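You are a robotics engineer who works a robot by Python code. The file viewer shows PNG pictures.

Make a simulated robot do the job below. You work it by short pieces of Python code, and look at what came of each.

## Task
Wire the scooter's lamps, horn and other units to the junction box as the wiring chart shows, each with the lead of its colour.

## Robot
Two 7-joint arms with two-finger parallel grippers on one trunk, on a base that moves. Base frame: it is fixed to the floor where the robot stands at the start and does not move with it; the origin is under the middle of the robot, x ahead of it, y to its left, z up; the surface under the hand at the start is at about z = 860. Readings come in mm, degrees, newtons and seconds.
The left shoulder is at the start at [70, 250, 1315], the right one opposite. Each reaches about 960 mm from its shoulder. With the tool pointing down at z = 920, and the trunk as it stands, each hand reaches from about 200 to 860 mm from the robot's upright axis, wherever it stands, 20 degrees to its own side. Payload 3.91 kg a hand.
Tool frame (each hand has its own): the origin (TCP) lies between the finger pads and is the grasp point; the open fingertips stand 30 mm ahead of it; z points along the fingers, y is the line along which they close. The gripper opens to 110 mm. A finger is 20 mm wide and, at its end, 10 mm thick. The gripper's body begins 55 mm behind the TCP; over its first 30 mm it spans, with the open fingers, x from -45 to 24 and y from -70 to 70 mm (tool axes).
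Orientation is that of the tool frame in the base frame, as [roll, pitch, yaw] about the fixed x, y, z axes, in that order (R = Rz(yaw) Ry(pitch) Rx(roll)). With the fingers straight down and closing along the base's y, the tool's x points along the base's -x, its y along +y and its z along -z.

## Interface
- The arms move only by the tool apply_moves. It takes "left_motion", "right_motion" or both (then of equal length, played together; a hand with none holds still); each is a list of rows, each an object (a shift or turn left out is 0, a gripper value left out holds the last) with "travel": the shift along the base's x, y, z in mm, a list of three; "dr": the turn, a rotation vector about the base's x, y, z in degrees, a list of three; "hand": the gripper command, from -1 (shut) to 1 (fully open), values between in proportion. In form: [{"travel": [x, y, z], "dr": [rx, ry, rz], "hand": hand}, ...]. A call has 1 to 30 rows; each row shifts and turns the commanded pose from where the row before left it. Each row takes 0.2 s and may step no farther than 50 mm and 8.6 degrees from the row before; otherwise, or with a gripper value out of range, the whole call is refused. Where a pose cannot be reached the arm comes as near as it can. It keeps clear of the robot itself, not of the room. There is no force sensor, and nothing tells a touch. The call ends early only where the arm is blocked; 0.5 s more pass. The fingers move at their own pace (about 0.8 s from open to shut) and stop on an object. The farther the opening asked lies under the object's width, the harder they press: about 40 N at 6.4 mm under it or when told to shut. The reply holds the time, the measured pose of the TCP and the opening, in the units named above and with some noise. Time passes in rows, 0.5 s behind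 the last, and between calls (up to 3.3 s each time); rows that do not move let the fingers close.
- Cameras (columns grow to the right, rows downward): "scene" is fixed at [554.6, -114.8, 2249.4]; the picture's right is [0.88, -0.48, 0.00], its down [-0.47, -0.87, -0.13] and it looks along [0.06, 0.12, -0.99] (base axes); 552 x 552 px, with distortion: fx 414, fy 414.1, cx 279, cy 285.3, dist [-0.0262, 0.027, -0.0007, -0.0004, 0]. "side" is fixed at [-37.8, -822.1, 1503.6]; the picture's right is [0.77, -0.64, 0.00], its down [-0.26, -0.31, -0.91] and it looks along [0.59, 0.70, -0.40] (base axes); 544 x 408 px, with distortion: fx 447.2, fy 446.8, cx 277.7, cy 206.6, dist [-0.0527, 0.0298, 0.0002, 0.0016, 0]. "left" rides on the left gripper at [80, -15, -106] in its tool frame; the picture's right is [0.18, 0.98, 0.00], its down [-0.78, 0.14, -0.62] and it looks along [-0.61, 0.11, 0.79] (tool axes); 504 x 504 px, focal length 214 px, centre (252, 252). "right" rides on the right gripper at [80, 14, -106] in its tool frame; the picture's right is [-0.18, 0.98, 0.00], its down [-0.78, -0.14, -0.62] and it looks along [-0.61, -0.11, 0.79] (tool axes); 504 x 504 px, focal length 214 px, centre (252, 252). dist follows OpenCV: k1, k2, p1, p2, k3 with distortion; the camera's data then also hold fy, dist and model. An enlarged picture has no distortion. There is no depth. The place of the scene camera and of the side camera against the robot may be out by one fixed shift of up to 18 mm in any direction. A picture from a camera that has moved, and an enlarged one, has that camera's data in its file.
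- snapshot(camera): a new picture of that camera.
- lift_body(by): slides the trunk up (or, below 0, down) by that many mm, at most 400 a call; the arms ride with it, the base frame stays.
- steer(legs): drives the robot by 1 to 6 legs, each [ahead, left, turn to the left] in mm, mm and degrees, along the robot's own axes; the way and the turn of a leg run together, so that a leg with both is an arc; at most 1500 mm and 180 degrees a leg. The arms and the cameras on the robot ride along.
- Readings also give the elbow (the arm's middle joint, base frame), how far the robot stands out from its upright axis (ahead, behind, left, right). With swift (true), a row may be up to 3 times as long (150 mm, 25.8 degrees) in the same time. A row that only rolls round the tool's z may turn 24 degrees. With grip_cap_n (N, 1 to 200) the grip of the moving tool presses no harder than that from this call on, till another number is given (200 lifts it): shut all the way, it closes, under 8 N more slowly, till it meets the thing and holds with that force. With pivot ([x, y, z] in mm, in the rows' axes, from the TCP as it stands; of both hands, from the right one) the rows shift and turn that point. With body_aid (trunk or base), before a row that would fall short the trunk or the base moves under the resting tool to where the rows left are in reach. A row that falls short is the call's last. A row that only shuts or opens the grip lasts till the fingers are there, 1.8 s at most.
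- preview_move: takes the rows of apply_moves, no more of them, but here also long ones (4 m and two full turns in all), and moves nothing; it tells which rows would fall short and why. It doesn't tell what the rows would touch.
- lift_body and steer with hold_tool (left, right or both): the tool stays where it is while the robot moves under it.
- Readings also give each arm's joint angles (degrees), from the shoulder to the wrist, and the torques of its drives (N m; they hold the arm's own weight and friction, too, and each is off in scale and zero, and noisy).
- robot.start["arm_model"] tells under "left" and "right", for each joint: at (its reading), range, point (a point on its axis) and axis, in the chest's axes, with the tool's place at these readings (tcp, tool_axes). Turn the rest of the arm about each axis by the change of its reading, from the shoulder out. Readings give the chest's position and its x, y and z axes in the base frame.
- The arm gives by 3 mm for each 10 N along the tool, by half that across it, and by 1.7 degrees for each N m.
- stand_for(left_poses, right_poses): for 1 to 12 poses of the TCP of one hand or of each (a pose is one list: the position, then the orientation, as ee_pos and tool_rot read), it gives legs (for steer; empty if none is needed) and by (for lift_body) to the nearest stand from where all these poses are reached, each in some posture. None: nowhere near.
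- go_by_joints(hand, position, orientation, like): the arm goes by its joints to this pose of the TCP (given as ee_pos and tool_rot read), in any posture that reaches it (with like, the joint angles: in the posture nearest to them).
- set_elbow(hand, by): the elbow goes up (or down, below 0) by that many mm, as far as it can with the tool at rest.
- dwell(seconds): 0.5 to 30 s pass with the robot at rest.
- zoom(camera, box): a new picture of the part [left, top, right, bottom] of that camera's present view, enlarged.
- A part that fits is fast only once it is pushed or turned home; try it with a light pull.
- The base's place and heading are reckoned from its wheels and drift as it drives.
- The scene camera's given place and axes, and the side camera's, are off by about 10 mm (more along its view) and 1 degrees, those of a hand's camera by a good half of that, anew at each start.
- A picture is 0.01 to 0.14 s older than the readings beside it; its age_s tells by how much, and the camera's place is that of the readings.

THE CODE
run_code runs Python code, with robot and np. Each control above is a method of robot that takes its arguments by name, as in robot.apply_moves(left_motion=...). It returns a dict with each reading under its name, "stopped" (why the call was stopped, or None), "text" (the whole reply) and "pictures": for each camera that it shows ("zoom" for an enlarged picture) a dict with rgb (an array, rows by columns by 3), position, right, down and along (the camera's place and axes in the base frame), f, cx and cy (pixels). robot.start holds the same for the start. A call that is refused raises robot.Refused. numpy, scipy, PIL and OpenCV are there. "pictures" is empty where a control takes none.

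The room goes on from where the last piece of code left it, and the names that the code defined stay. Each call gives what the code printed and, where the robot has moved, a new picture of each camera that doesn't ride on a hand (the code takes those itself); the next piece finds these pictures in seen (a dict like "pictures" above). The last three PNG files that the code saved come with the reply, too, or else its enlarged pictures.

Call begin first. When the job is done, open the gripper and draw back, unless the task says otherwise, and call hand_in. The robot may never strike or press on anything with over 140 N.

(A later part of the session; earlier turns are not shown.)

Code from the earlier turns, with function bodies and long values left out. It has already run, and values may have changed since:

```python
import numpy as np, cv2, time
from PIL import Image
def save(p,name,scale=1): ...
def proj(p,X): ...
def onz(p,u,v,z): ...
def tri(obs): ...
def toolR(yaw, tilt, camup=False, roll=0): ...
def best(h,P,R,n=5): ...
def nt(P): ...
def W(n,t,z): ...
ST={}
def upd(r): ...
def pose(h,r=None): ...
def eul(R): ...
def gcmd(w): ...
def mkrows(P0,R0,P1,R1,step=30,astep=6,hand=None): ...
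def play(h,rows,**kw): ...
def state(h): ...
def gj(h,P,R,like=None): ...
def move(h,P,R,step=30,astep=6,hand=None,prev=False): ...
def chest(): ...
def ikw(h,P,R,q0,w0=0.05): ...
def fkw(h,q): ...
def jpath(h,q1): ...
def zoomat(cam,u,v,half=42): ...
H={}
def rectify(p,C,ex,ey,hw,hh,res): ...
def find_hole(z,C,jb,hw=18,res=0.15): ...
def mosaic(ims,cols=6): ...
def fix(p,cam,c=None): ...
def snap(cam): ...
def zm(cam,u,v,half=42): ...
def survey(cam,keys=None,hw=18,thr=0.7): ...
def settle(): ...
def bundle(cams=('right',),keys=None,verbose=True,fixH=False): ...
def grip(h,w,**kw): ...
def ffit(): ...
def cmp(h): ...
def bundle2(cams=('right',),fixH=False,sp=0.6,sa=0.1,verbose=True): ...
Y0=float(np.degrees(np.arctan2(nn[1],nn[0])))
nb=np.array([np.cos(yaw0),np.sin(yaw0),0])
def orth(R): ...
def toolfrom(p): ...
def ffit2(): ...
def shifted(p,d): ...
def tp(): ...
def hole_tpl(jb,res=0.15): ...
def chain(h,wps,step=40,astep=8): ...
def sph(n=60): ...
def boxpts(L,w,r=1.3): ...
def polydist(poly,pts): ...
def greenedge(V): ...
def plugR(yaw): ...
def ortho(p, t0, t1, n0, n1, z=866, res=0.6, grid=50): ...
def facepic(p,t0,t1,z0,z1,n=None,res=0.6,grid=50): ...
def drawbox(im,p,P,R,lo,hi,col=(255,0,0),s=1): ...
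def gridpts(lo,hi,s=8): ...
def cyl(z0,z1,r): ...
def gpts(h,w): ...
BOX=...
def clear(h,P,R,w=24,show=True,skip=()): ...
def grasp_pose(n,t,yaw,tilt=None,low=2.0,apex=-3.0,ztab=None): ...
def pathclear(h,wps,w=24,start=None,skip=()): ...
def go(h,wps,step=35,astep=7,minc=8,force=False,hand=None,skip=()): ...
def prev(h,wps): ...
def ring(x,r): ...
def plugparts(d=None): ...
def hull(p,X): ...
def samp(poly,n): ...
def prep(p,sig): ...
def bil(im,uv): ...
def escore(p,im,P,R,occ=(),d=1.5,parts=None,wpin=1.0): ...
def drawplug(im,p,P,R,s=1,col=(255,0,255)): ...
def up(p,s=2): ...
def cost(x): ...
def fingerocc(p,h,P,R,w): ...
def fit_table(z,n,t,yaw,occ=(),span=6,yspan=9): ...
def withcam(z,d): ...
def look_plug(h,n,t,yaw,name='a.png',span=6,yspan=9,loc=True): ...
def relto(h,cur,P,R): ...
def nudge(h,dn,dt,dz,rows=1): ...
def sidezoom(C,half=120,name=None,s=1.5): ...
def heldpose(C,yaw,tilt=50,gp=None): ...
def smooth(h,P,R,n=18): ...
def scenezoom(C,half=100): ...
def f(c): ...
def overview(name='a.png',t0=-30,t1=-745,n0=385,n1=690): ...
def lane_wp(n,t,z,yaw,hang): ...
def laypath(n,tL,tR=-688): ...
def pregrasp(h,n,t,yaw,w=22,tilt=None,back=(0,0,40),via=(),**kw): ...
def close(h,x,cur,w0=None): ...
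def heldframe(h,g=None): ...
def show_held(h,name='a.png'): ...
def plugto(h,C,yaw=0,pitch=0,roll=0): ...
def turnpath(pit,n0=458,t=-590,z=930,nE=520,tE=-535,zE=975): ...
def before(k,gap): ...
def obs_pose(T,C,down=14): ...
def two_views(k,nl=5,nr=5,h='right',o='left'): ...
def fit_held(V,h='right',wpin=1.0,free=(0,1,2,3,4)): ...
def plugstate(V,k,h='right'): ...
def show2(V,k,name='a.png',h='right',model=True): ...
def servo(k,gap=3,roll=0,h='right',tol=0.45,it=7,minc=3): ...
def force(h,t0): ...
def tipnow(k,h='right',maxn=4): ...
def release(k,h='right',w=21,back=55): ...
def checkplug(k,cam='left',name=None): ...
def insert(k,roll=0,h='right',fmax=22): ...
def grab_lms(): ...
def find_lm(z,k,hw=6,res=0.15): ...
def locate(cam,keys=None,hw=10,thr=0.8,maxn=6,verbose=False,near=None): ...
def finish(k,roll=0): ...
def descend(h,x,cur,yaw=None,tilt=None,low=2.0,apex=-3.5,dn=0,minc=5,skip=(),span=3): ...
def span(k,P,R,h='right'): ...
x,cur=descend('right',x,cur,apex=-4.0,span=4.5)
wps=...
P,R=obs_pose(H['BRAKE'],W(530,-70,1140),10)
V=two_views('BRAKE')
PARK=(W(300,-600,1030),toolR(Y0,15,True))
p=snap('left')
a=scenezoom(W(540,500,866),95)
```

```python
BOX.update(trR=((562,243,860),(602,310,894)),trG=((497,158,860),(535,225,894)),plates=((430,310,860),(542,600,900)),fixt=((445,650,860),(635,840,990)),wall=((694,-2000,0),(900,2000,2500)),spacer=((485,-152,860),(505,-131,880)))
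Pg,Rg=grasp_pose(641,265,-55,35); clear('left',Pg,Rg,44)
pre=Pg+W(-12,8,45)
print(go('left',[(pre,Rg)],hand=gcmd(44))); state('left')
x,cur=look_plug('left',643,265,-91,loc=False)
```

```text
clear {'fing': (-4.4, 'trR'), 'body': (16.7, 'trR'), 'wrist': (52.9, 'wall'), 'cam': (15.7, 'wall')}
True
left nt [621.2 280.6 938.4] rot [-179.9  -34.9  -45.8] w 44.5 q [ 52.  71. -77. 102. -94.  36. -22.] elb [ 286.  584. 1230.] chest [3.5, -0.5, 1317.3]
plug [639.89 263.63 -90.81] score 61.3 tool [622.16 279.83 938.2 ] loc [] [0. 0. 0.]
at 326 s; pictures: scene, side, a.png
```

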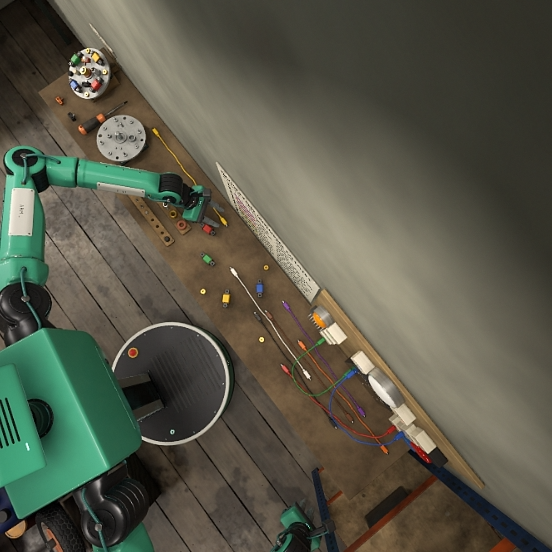

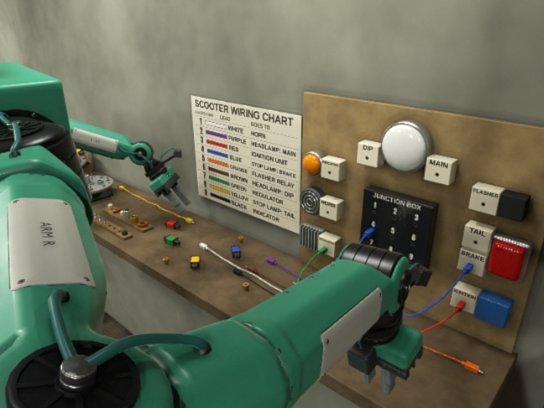

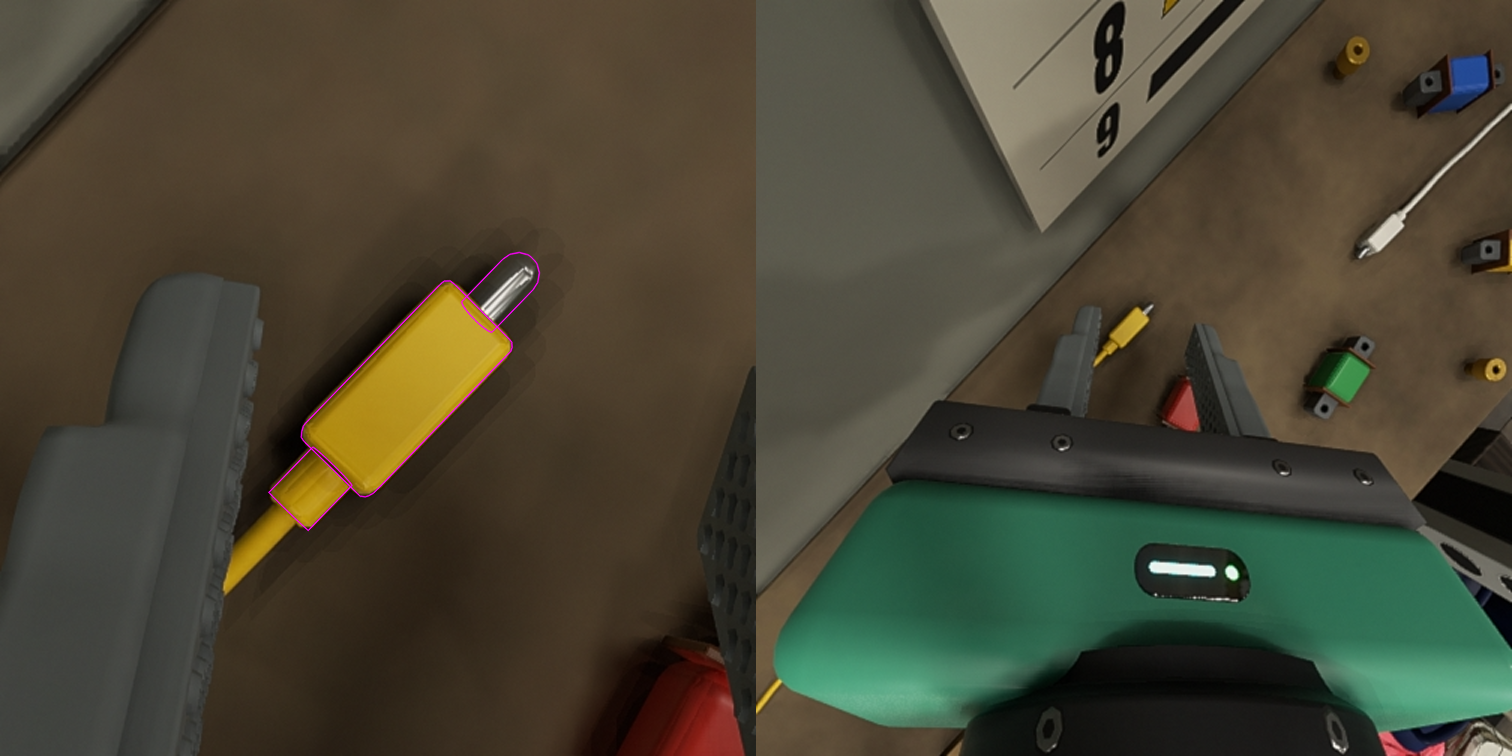

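```python
for yw,tl in ((-62,35),(-60,38),(-62,42)):
    Pg,Rg=grasp_pose(x[0],x[1],yw,tl,low=2.5,apex=-4); print(yw,tl,end=''); clear('left',Pg,Rg,32)
grip('left',32)
r=descend('left',x,cur,yaw=-61,tilt=38,low=2.5,apex=-4,minc=1)
if r: x,cur=r
```

```text
-62 35  clear {'fing': (-0.6, 'trR'), 'body': (12.8, 'wall'), 'wrist': (46.2, 'wall'), 'cam': (17.0, 'wall')}
-60 38  clear {'fing': (-1.5, 'trR'), 'body': (14.8, 'trR'), 'wrist': (52.0, 'wall'), 'cam': (21.7, 'wall')}
-62 42  clear {'fing': (-2.1, 'trR'), 'body': (13.7, 'trR'), 'wrist': (51.7, 'plates'), 'cam': (27.1, 'wall')}
plug [640.81 263.79 -90.91] score 64.9 tool [633.41 276.07 904.25] loc [] [0. 0. 0.]
NOT CLEAR {'fing': (-0.8, 'trR'), 'body': (15.1, 'wall'), 'wrist': (49.8, 'wall'), 'cam': (20.6, 'wall')}
at 328 s; pictures: scene, side, a.png
```

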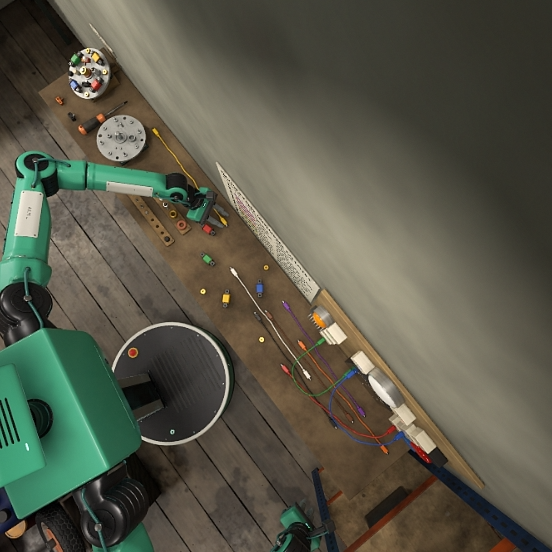

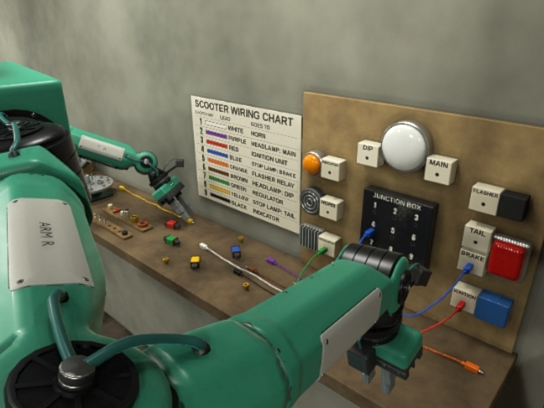

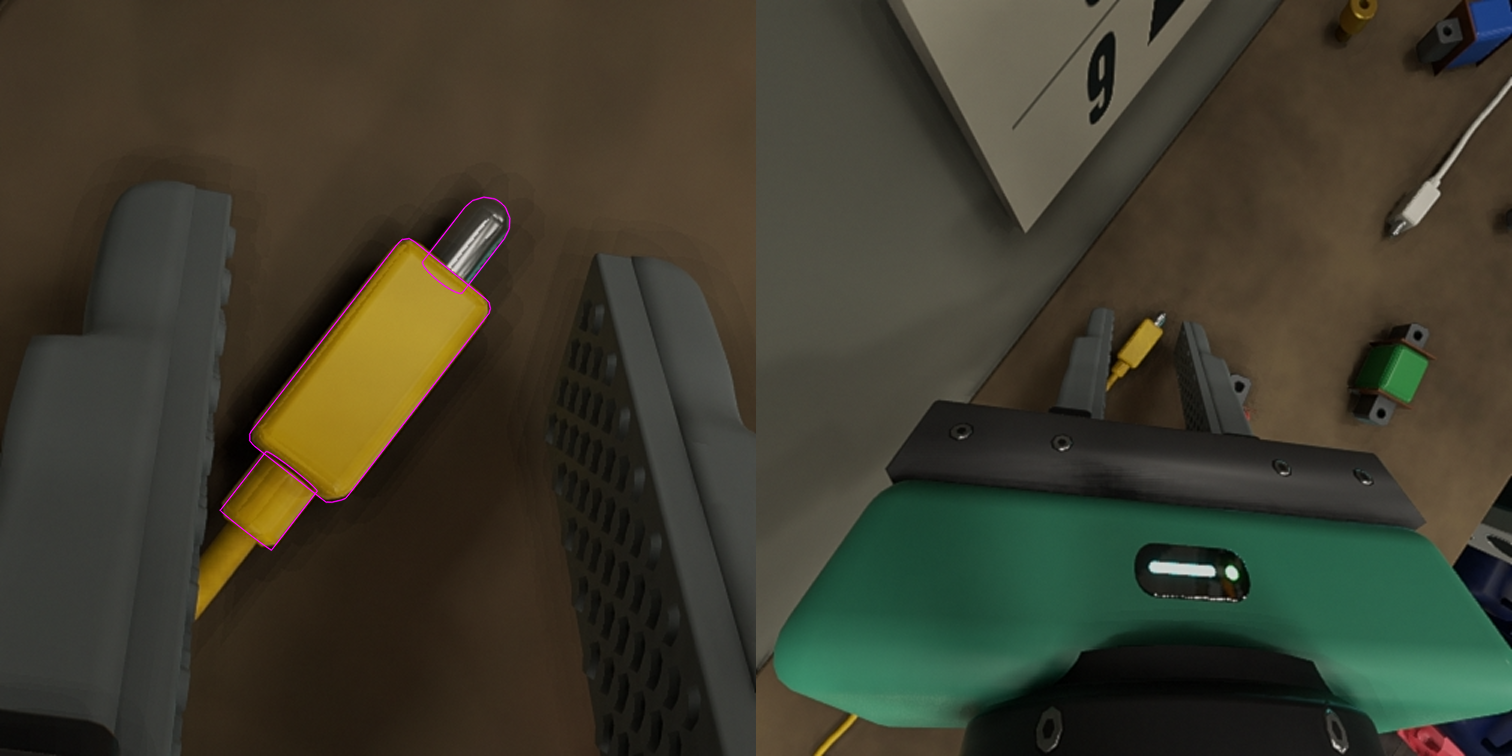

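```python
zs=sidezoom(W(582,272,875),45); zc=scenezoom(W(582,272,875),46)
Image.fromarray(np.hstack([cv2.resize(zs['rgb'],(816,612),interpolation=cv2.INTER_CUBIC),cv2.resize(ortho(zc,330,210,540,660,z=885,res=0.2,grid=20),(612,612))])).save('a.png')
print([nt(onz(p,u/2,v/2,885)).round(1) for u,v in [(468,358),(493,368),(480,398),(453,389)]])
print(np.round(proj(zs,np.array([W(580,272,861),W(580,272,891)]))*1.5,0))
```

```text
[array([588.9, 264.2, 885. ]), array([569.6, 257.9, 885. ]), array([563.4, 282.1, 885. ]), array([583.5, 289.8, 885. ])]
[[405. 346.]
 [396. 270.]]
at 328 s; pictures: a.png
```

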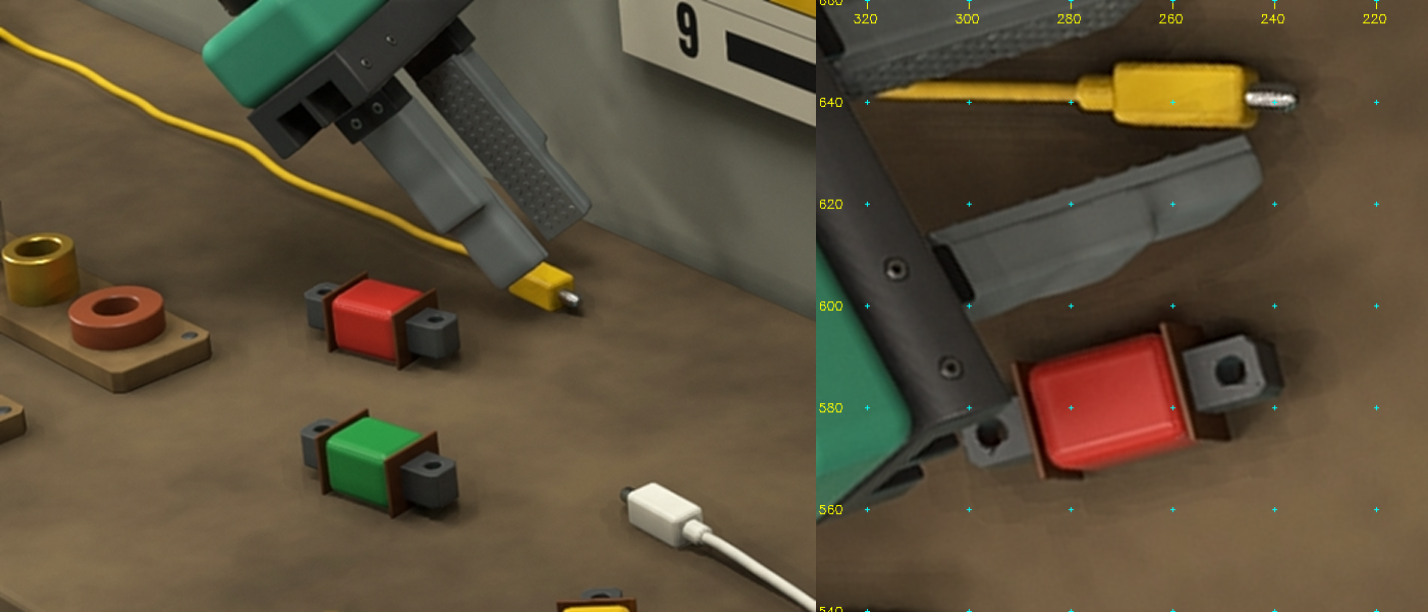

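```python
BOX['trR']=((562,238,860),(596,305,888))
x,cur=look_plug('left',*x,span=1.5,yspan=0,loc=False)
Pg,Rg=grasp_pose(x[0]+1,x[1],-61,38,2.5,-4)
print(go('left',[relto('left',cur,Pg,Rg)],step=6,minc=2))
x,cur=look_plug('left',*x,span=1.5,yspan=0,loc=False); e=nt(cur[0]-Pg); print(e)
if abs(e[2])>1.2: nudge('left',0,0,-e[2]); x,cur=look_plug('left',*x,span=1.5,yspan=0,loc=False); print(nt(cur[0]-Pg))
close('left',x,cur); show_held('left','a.png')
```

```text
plug [640.8  263.78 -90.9 ] score 65.7 tool [633.41 276.07 904.25] loc [] [0. 0. 0.]
True
plug [639.47 263.87 -90.62] score 59.9 tool [633.37 276.47 891.5 ] loc [] [0. 0. 0.]
[-1.35 -0.08 -1.6 ]
plug [639.78 262.   -90.86] score 63.4 tool [634.44 274.51 894.18] loc [] [0. 0. 0.]
[-0.29 -2.03  1.08]
width 10.5
held [-6.41  0.   30.04 51.82  0.    0.  ]
at 331 s; pictures: scene, side, a.png
```

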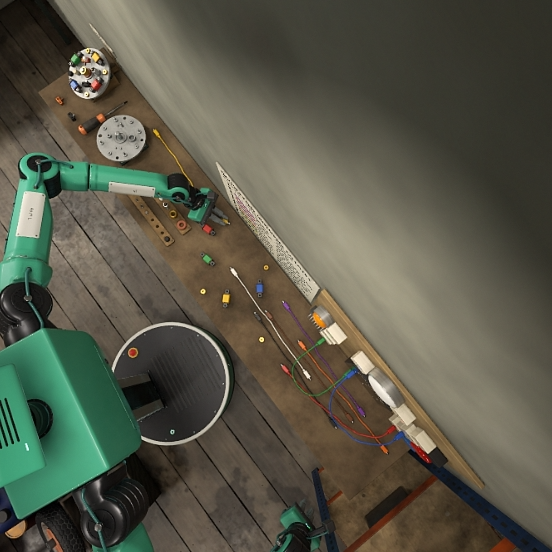

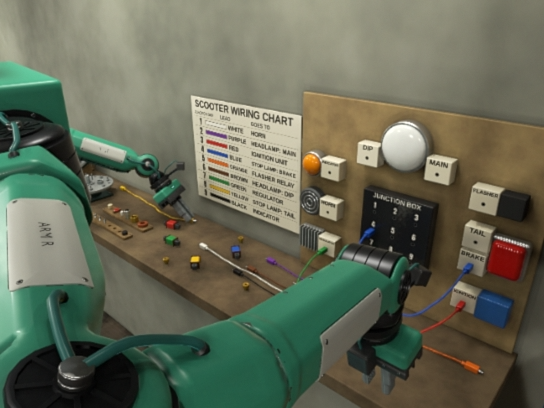

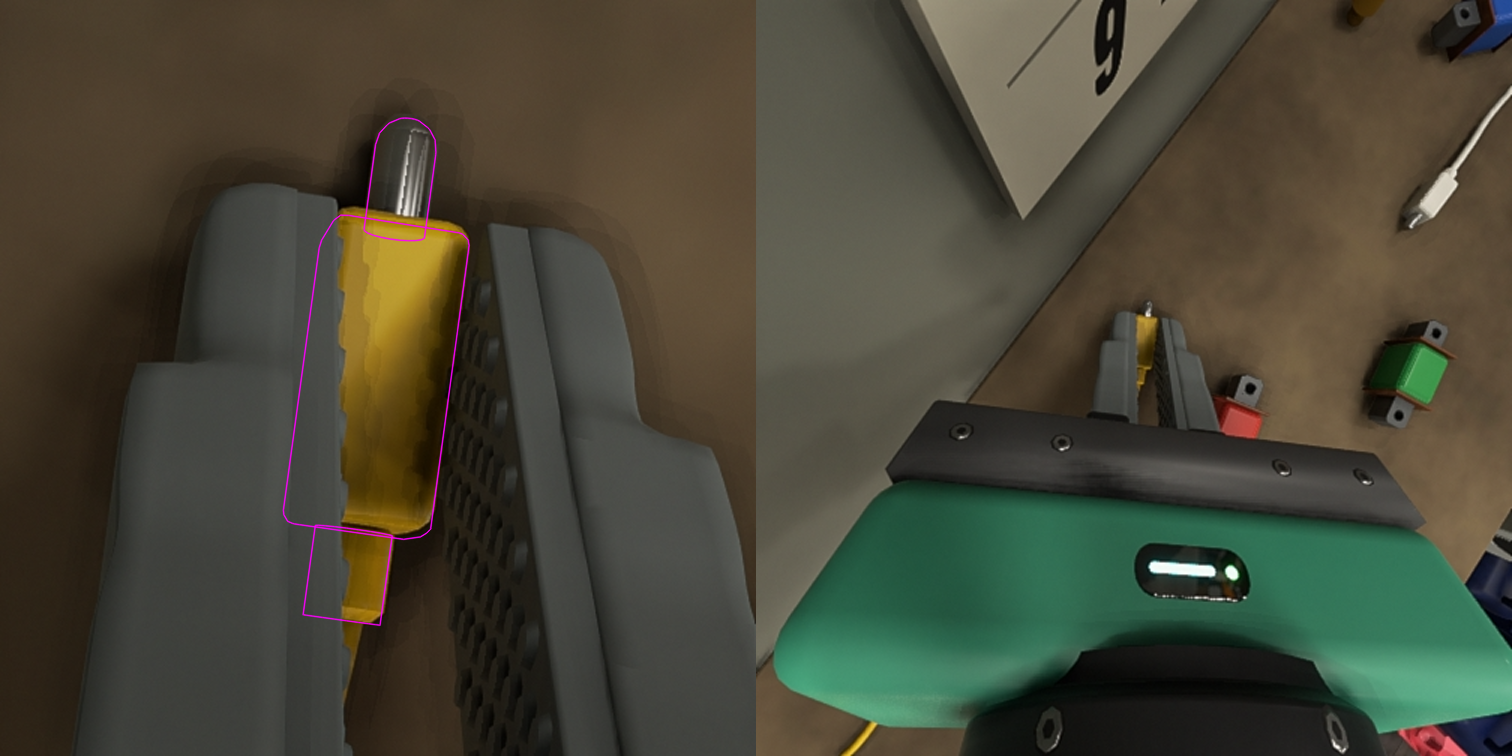

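```python
P,R=pose('left')
wps=[(P+W(-2,3,50),R),plugto('left',W(632,320,1090),-63,10),plugto('left',W(625,390,1260),-65,22),plugto('left',W(615,400,1350),-68,25)]
print(go('left',wps,step=20,minc=6)); state('left')
a=scenezoom(W(540,500,866),95); Image.fromarray(ortho(a,850,50,385,720,res=0.6)).save('a.png')
```

```text
True
left nt [ 605.5  421.8 1371.1] rot [-179.8  -63.4  -59.1] w 10.5 q [ 64.  89. -43.  91. -38.  73. -55.] elb [ 197.  626. 1322.] chest [2.0, 1.3, 1318.1]
at 337 s; pictures: scene, side, a.png
```

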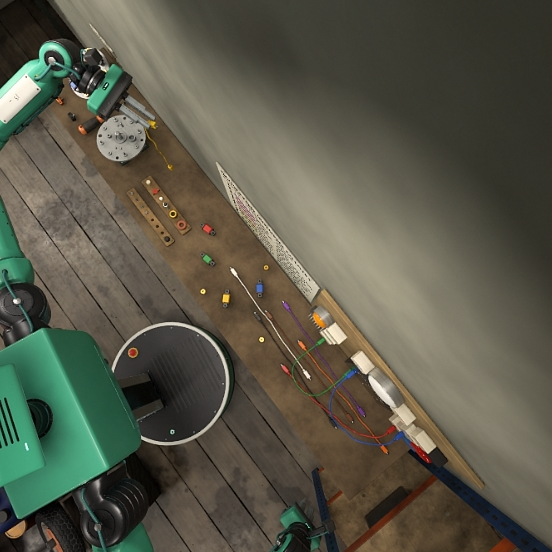

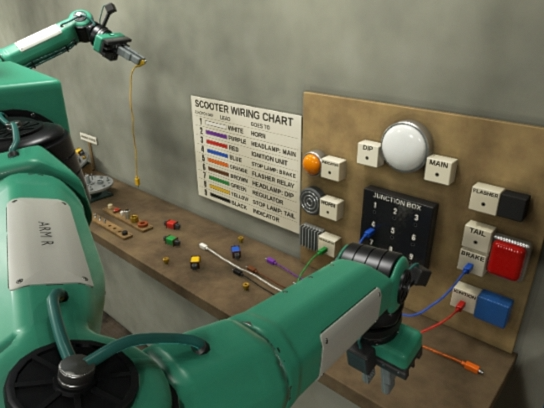

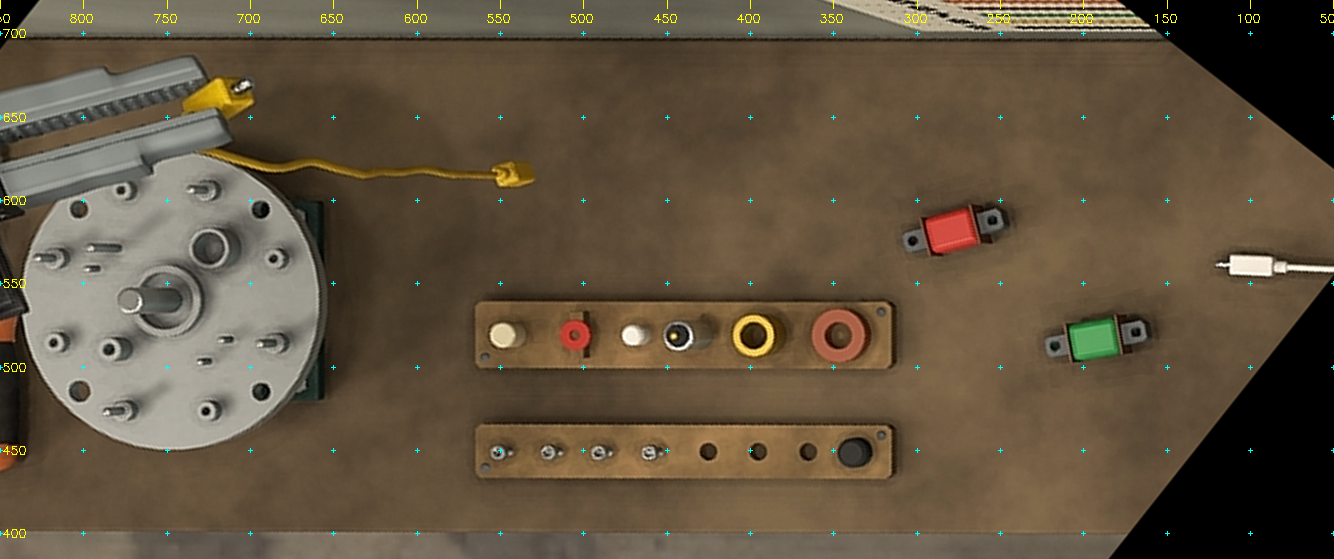

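```python
print(smooth('left',*plugto('left',W(580,120,1350),-75,25),n=23)); upd(robot.dwell(seconds=1.5))
print(smooth('left',*plugto('left',W(438,-110,1335),-90,20),n=23)); upd(robot.dwell(seconds=6)); state('left')
C=W(438,-78,930); zs=sidezoom(C,60); zc=scenezoom(C,50)
Image.fromarray(np.hstack([cv2.resize(zs['rgb'],(668,504)),cv2.resize(zc['rgb'],(504,504))])).save('a.png'); print(zs['rgb'].shape,zc['rgb'].shape)
print(proj(zs,C)*668/544,proj(zc,C)*504/552)
```

```text
True
True
left nt [ 437.   -89.7 1353.2] rot [-179.9  -58.7  -80.8] w 10.5 q [ 89.  39. -65. 126. -85.  52.  10.] elb [ 463.  422. 1323.] chest [2.9, -1.5, 1316.1]
(410, 544, 3) (552, 552, 3)
[337.49 251.87] [251.59 253.92]
at 360 s; pictures: scene, side, a.png
```

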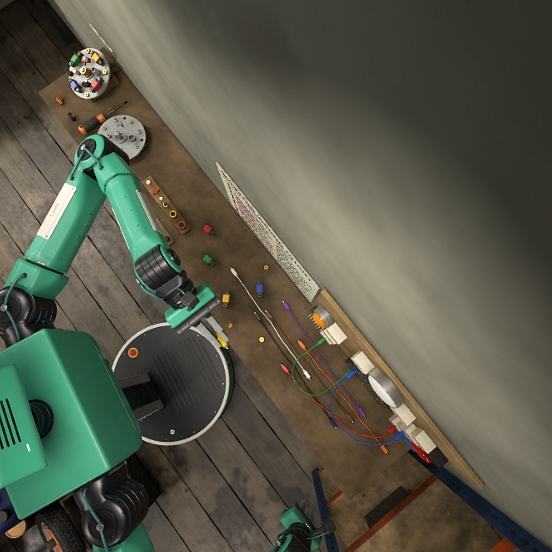

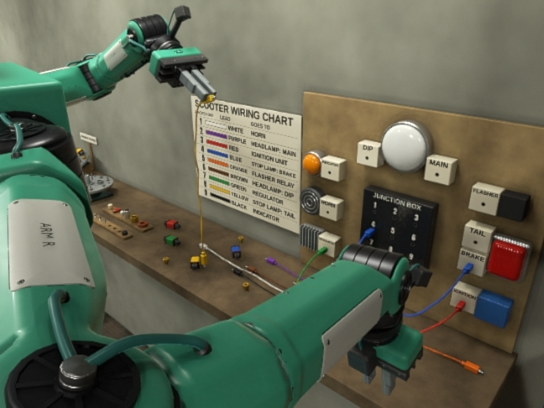

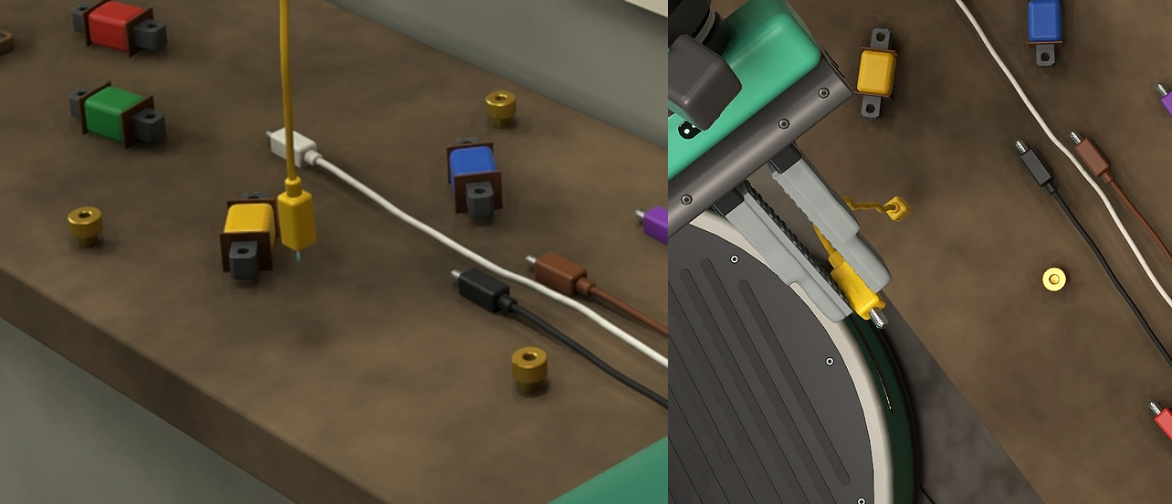

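```python
X,e=tri([(zs,297*544/668,220*544/668),(zc,229*552/504,209*552/504)]); print(nt(X),e)
smooth('left',*plugto('left',W(438,-122,1300),-90,20),n=12); upd(robot.dwell(seconds=2))
wps=[plugto('left',W(438,-128,1280),-90,20),plugto('left',W(438,-215,1250),-90,20),plugto('left',W(438,-300,1185),-90,18)]
print(go('left',wps,step=14)); sidezoom(W(450,-120,900),70,'b.png',1.5)
wps=[plugto('left',W(438,-410,1060),-90,14),plugto('left',W(436,-490,930),-90,8),plugto('left',W(435,-525,882),-90,3)]
print(go('left',wps,step=20)); state('left'); overview(t0=20)
```

```text
[443.39 -45.77 930.95] [0.95 0.95]
True
PREVIEW left hand would fall short: row 18, 19, 20 (row 18: the arm would meet the robot's body; short by 9.0 mm and 1.0 degrees; no clear posture reaches the last pose from here; it does with the base 0.0 mm ahead and -100.0 to the left; with body_aid the robot looks for a place from which the rows are in reach)
False
left nt [ 437.2 -279.  1206.7] rot [-179.4  -56.1  -81.5] w 10.5 q [  80.   13.  -81.  109. -113.   46.   19.] elb [ 503.  241. 1252.] chest [3.5, -3.6, 1316.6]
at 368 s; pictures: scene, side, b.png, a.png
```

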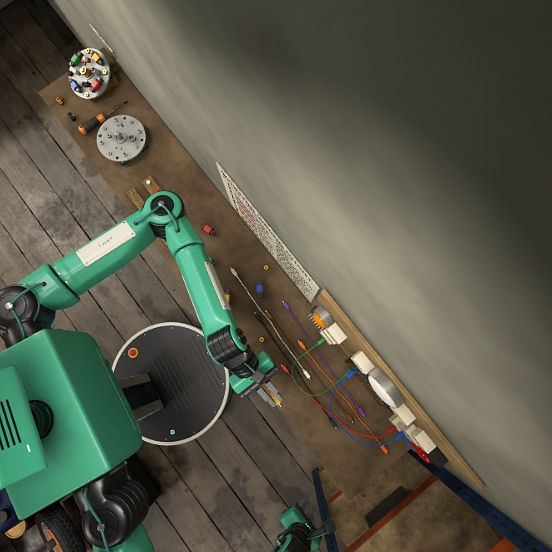

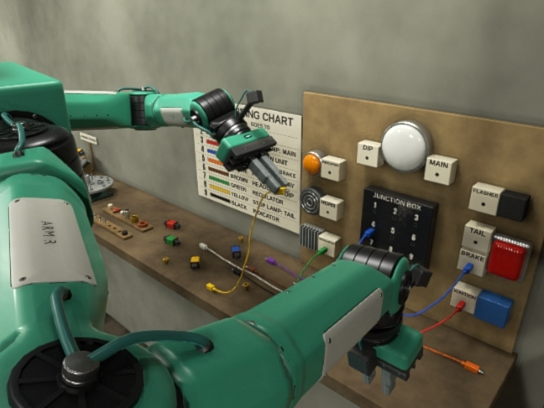

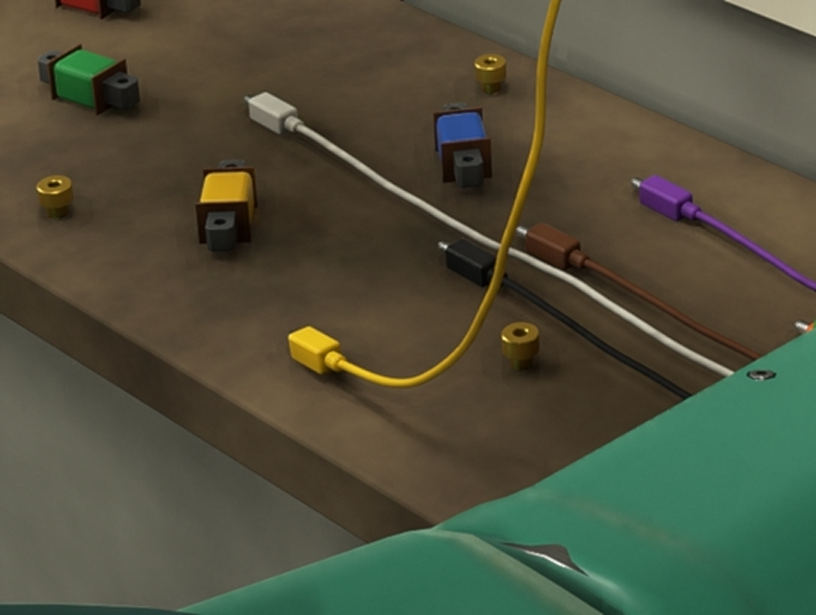

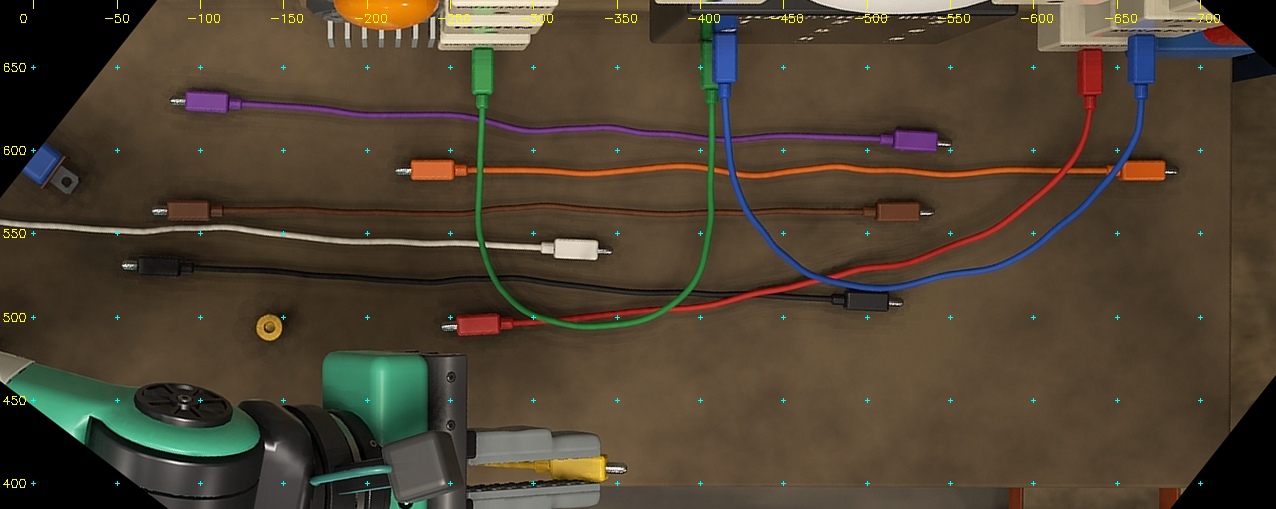

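```python
for tE,pit in ((-520,14),(-510,14),(-505,8),(-495,8)):
    wps=[plugto('left',W(438,-410,1060),-90,16),plugto('left',W(436,tE+25,930),-90,pit),plugto('left',W(435,tE,872),-90,pit)]
    print(tE,pit,prev('left',wps)[:130])
```

```text
-520 14 left hand would fall short: row 3 (row 3: the arm would meet the robot's body; short by 41.0 mm and 0.0 degrees; the last pose is 
-510 14 left hand would fall short: row 3 (row 3: the arm would meet the robot's body; short by 27.0 mm and 0.0 degrees; the last pose is 
-505 8 left hand would fall short: row 3 (row 3: the arm would meet the robot's body; short by 33.0 mm and 0.0 degrees; the last pose is 
-495 8 left hand would fall short: row 3 (row 3: the arm would meet the robot's body; short by 19.0 mm and 0.0 degrees; the last pose is
at 368 s; pictures: scene, side
```

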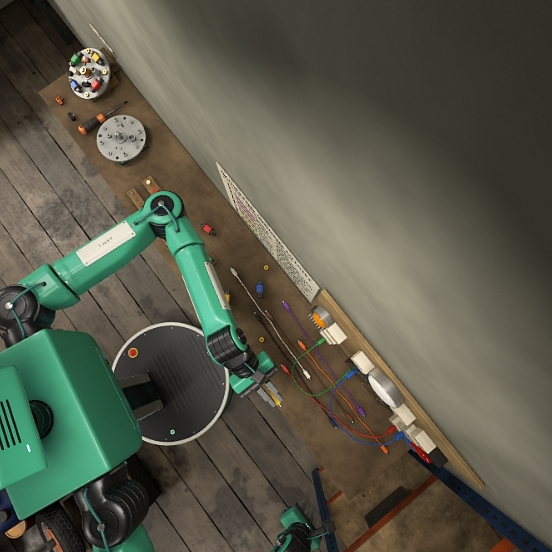

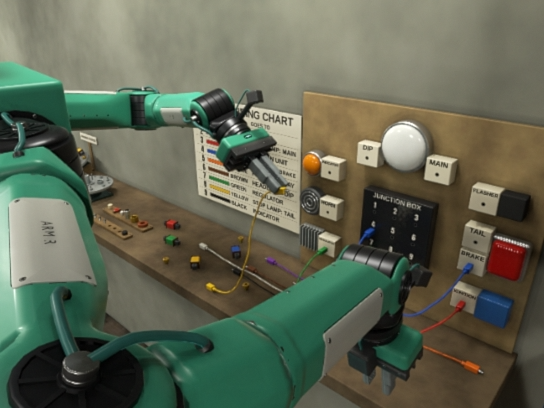

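```python
for tE,pit,yw,nE in ((-520,10,-90,435),(-515,10,-105,445),(-515,14,-100,455)):
    wps=[plugto('left',W(438,-410,1060),-90,16),plugto('left',W(nE,tE+25,930),yw,pit),plugto('left',W(nE,tE,872),yw,pit)]
    print(tE,pit,yw,prev('left',wps))
```

```text
-520 10 -90 left hand would fall short: row 3 (row 3: the arm would meet the robot's body; short by 52.0 mm and 0.0 degrees; the last pose is in reach with the trunk moved by -150.0 mm; with body_aid the robot looks for a place from which the rows are in reach)
-515 10 -105 left hand would fall short: row 3 (row 3: the arm would meet the robot's body; short by 66.0 mm and 0.0 degrees; the last pose is in reach with the trunk moved by -200.0 mm; with body_aid the robot looks for a place from which the rows are in reach)
-515 14 -100 left hand would fall short: row 3 (row 3: the arm would meet the robot's body; short by 53.0 mm and 0.0 degrees; the last pose is in reach with the trunk moved by -150.0 mm; with body_aid the robot looks for a place from which the rows are in reach)
at 368 s; pictures: scene, side
```

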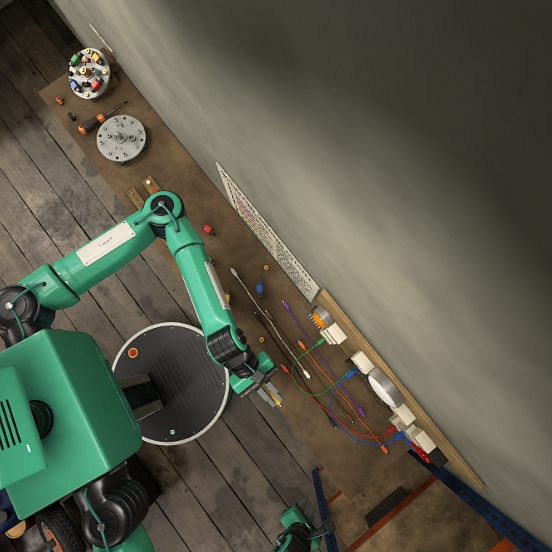

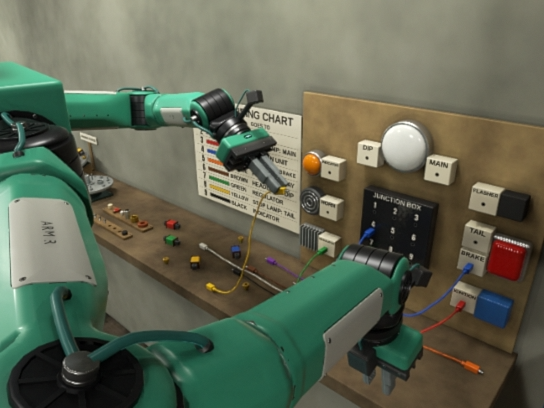

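```python
r=upd(robot.lift_body(by=-160,hold_tool='both')); print(r['stopped']); state('left'); state('right')
wps=[plugto('left',W(438,-410,1060),-90,16),plugto('left',W(436,-485,930),-90,10)]
print(go('left',wps,step=20)); state('left')
print(go('left',[plugto('left',W(435,-518,873),-90,6)],step=14)); state('left'); overview(t0=20)
```

```text
None
left nt [ 437.1 -278.9 1207.2] rot [-179.4  -56.1  -81.5] w 10.5 q [ 94.  10. -70. 104. -97.  55.  17.] elb [ 509.  222. 1192.] chest [4.3, -1.2, 1158.0]
right nt [ 299.8 -602.7 1032.9] rot [-179.9  -15.5    9.1] w 21.0 q [105. 105. -92. 122. -89.  87.   8.] elb [-112. -631. 1135.] chest [4.3, -1.2, 1158.0]
err [ 1.6  1.3 -4.5]
True
left nt [ 437.6 -465.6  950.3] rot [179.9 -48.4 -80.9] w 10.5 q [  78.  -16.  -88.   72. -110.   43.    9.] elb [ 456.   51. 1077.] chest [2.3, -2.9, 1158.4]
PREVIEW left hand would fall short: row 5 (row 5: joint 2 at its end (1 is at the shoulder); short by 6.0 mm and 0.0 degrees; no clear posture reaches the last pose from here; it does with the base 100.0 mm ahead and 0.0 to the left; it does with the tool turned by [-9.0, -9.0, 7.0] degrees about the base axes; with body_aid the robot looks for a place from which the rows are in reach)
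False
left nt [ 437.6 -465.6  950.3] rot [179.9 -48.4 -80.9] w 10.5 q [  78.  -16.  -88.   72. -110.   43.    9.] elb [ 456.   51. 1077.] chest [2.3, -2.9, 1158.4]
at 375 s; pictures: scene, side, a.png
```

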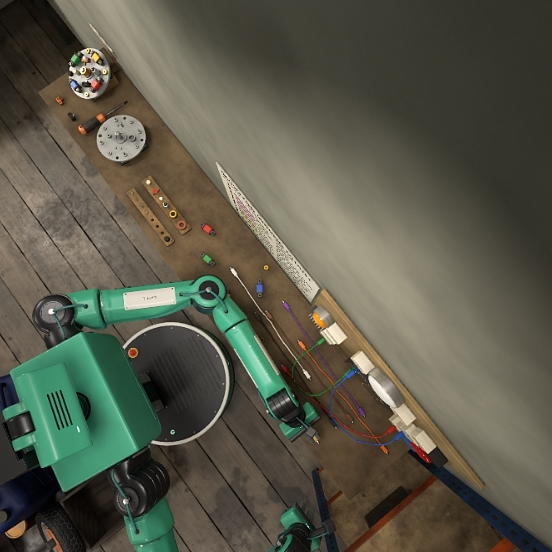

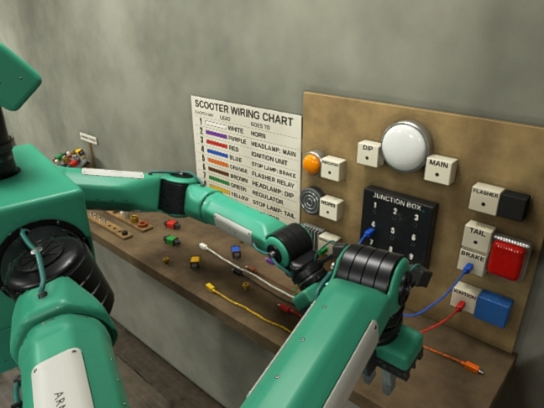

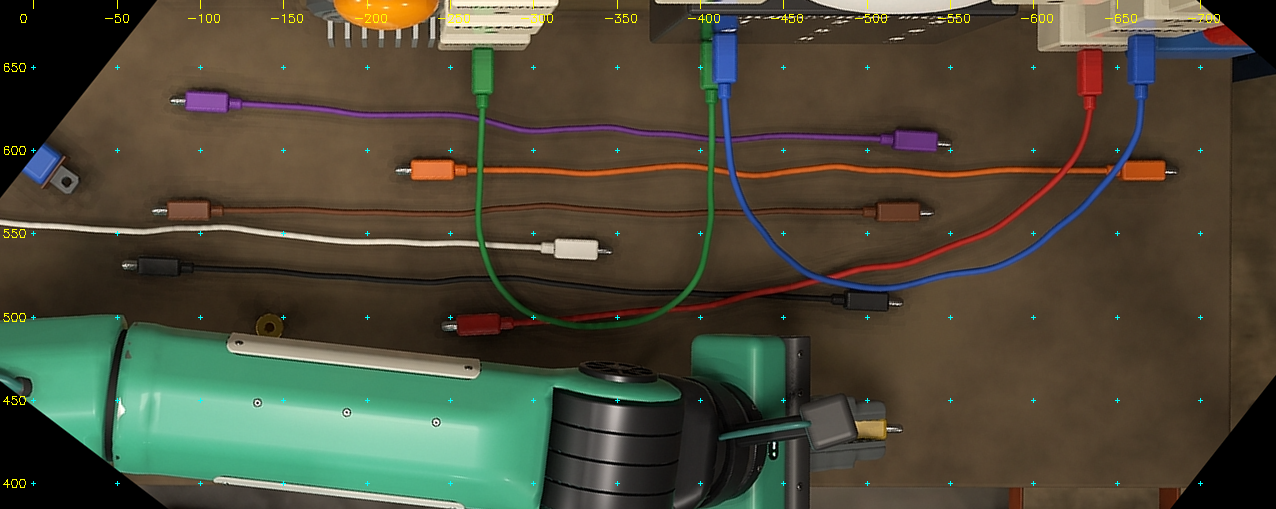

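```python
ok=go('left',[plugto('left',W(437,-508,873),-90,10)],step=14); print(ok); state('left')
if ok:
    p=snap('left'); P,R=toolfrom(p); g,Rp=heldframe('left'); zc_=(P+R@g)[2]; print('plug z',zc_)
    nudge('left',0,0,869.5-zc_); grip('left',24)
    P,R=pose('left'); print(go('left',[(P+W(0,25,45),R),(W(450,-250,1080),toolR(Y0-85,60,True))],step=25))
    r=upd(robot.lift_body(by=156,hold_tool='both')); print(r['stopped'])
    P,R=obs_pose(H['J8'],W(555,90,1095),8); print(go('left',[(P,R)],hand=-1)); state('left'); state('right')
overview(t0=20)
```

```text
True
left nt [ 435.3 -490.   899.3] rot [180.  -47.8 -80.6] w 10.5 q [  73.  -20.  -91.   63. -110.   40.    5.] elb [ 433.   27. 1053.] chest [2.2, -3.0, 1158.4]
plug z 875.8308797898644
True
None
True
left nt [ 546.8  -15.5 1012.5] rot [178.1 -87.8 -71.9] w 0.2 q [  68.   48. -107.  103. -137.  -28.   19.] elb [ 406.  477. 1202.] chest [4.6, -1.2, 1315.6]
right nt [ 300.1 -602.9 1032.2] rot [-179.9  -15.5    9.1] w 21.0 q [  97.  105. -112.  120. -102.   62.    9.] elb [-116. -632. 1299.] chest [4.6, -1.2, 1315.6]
at 386 s; pictures: scene, side, a.png
```

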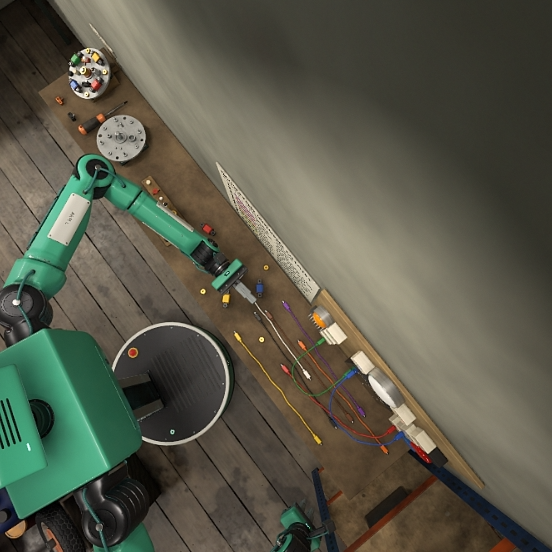

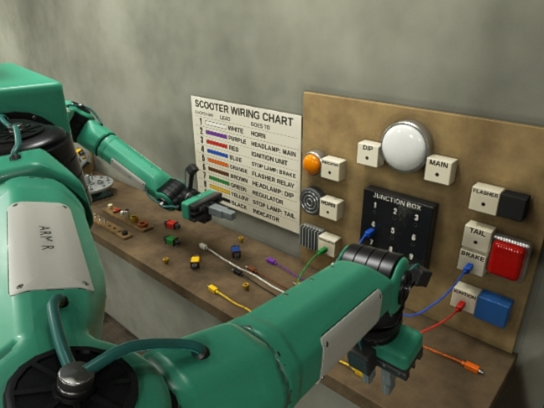

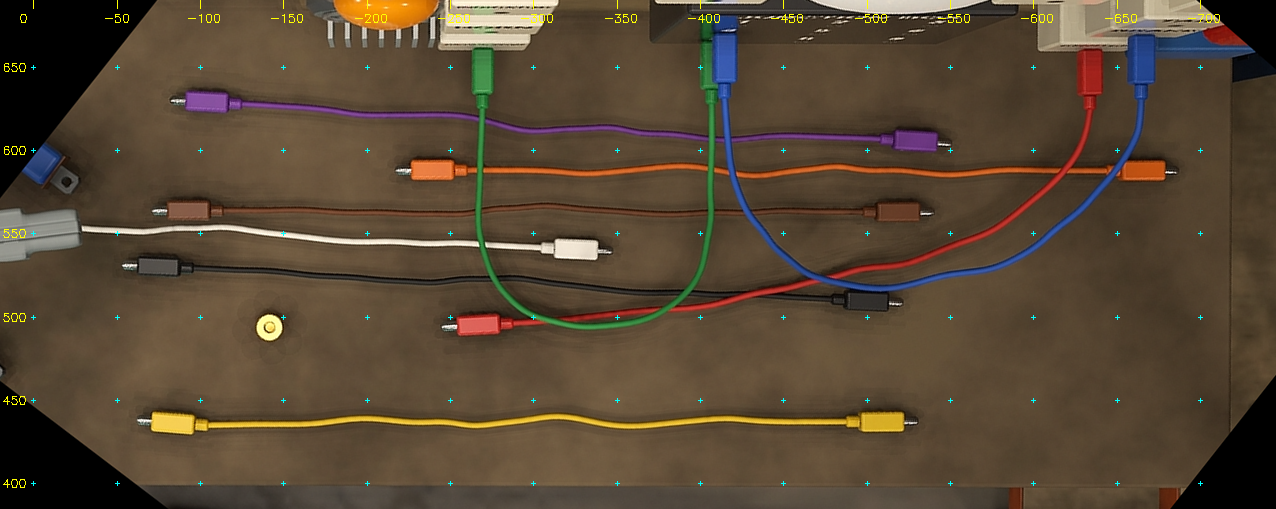

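```python
def slide_right(n,t,yaw,nE,tE,via):
    r=pregrasp('right',n,t,yaw,via=via,loc=False,name='b.png')
    if not r: return False
    r=descend('right',*r,low=2.5)
    if not r: return False
    close('right',*r)
    if not 9.5<ST['right_gripper_width']<12: return False
    P,R=pose('right')
    if not go('right',[(P+W(0,-8,10),R),plugto('right',W(nE,tE+15,878),-90),plugto('right',W(nE,tE,873),-90)],step=20): return False
    p=snap('right'); P,R=toolfrom(p); nudge('right',0,0,868-(P+R@heldframe('right')[0])[2]); grip('right',22)
    P,R=pose('right'); return go('right',[(P+W(0,15,50),R)],step=18)
print(slide_right(437,-508,-90,437,-660,[(W(400,-580,1020),toolR(Y0-50,25,True)),(W(425,-520,990),toolR(Y0-85,42,True))]))
overview('c.png')
```

```text
right nt [ 435.8 -480.6  931.1] rot [179.3 -49.5 -80.2] w 21.9 q [  79.   49. -118.  108. -135.  102.  151.] elb [ 248. -590. 1252.] chest [4.8, -0.4, 1311.0]
plug [ 434.99 -508.71  -89.49] score 54.9 tool [ 435.6  -481.54  931.34] loc [] [0. 0. 0.]
plug [ 436.27 -508.46  -89.63] score 52.8 tool [ 436.3  -488.65  902.05] loc [] [0. 0. 0.]
plug [ 436.69 -507.93  -89.63] score 50.1 tool [ 436.64 -487.79  891.98] loc [] [0. 0. 0.]
plug [ 435.66 -508.86  -89.47] score 50.5 tool [ 435.2  -489.58  888.49] loc [] [0. 0. 0.]
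plug [ 435.92 -508.77  -89.66] score 51.3 tool [ 435.51 -488.04  889.64] loc [] [0. 0. 0.]
grasp err [-0.22  0.68 -0.61]
width 11.0
held [-4.31  0.   30.69 40.02  0.    0.  ]
True
at 400 s; pictures: scene, side, b.png, a.png, c.png
```

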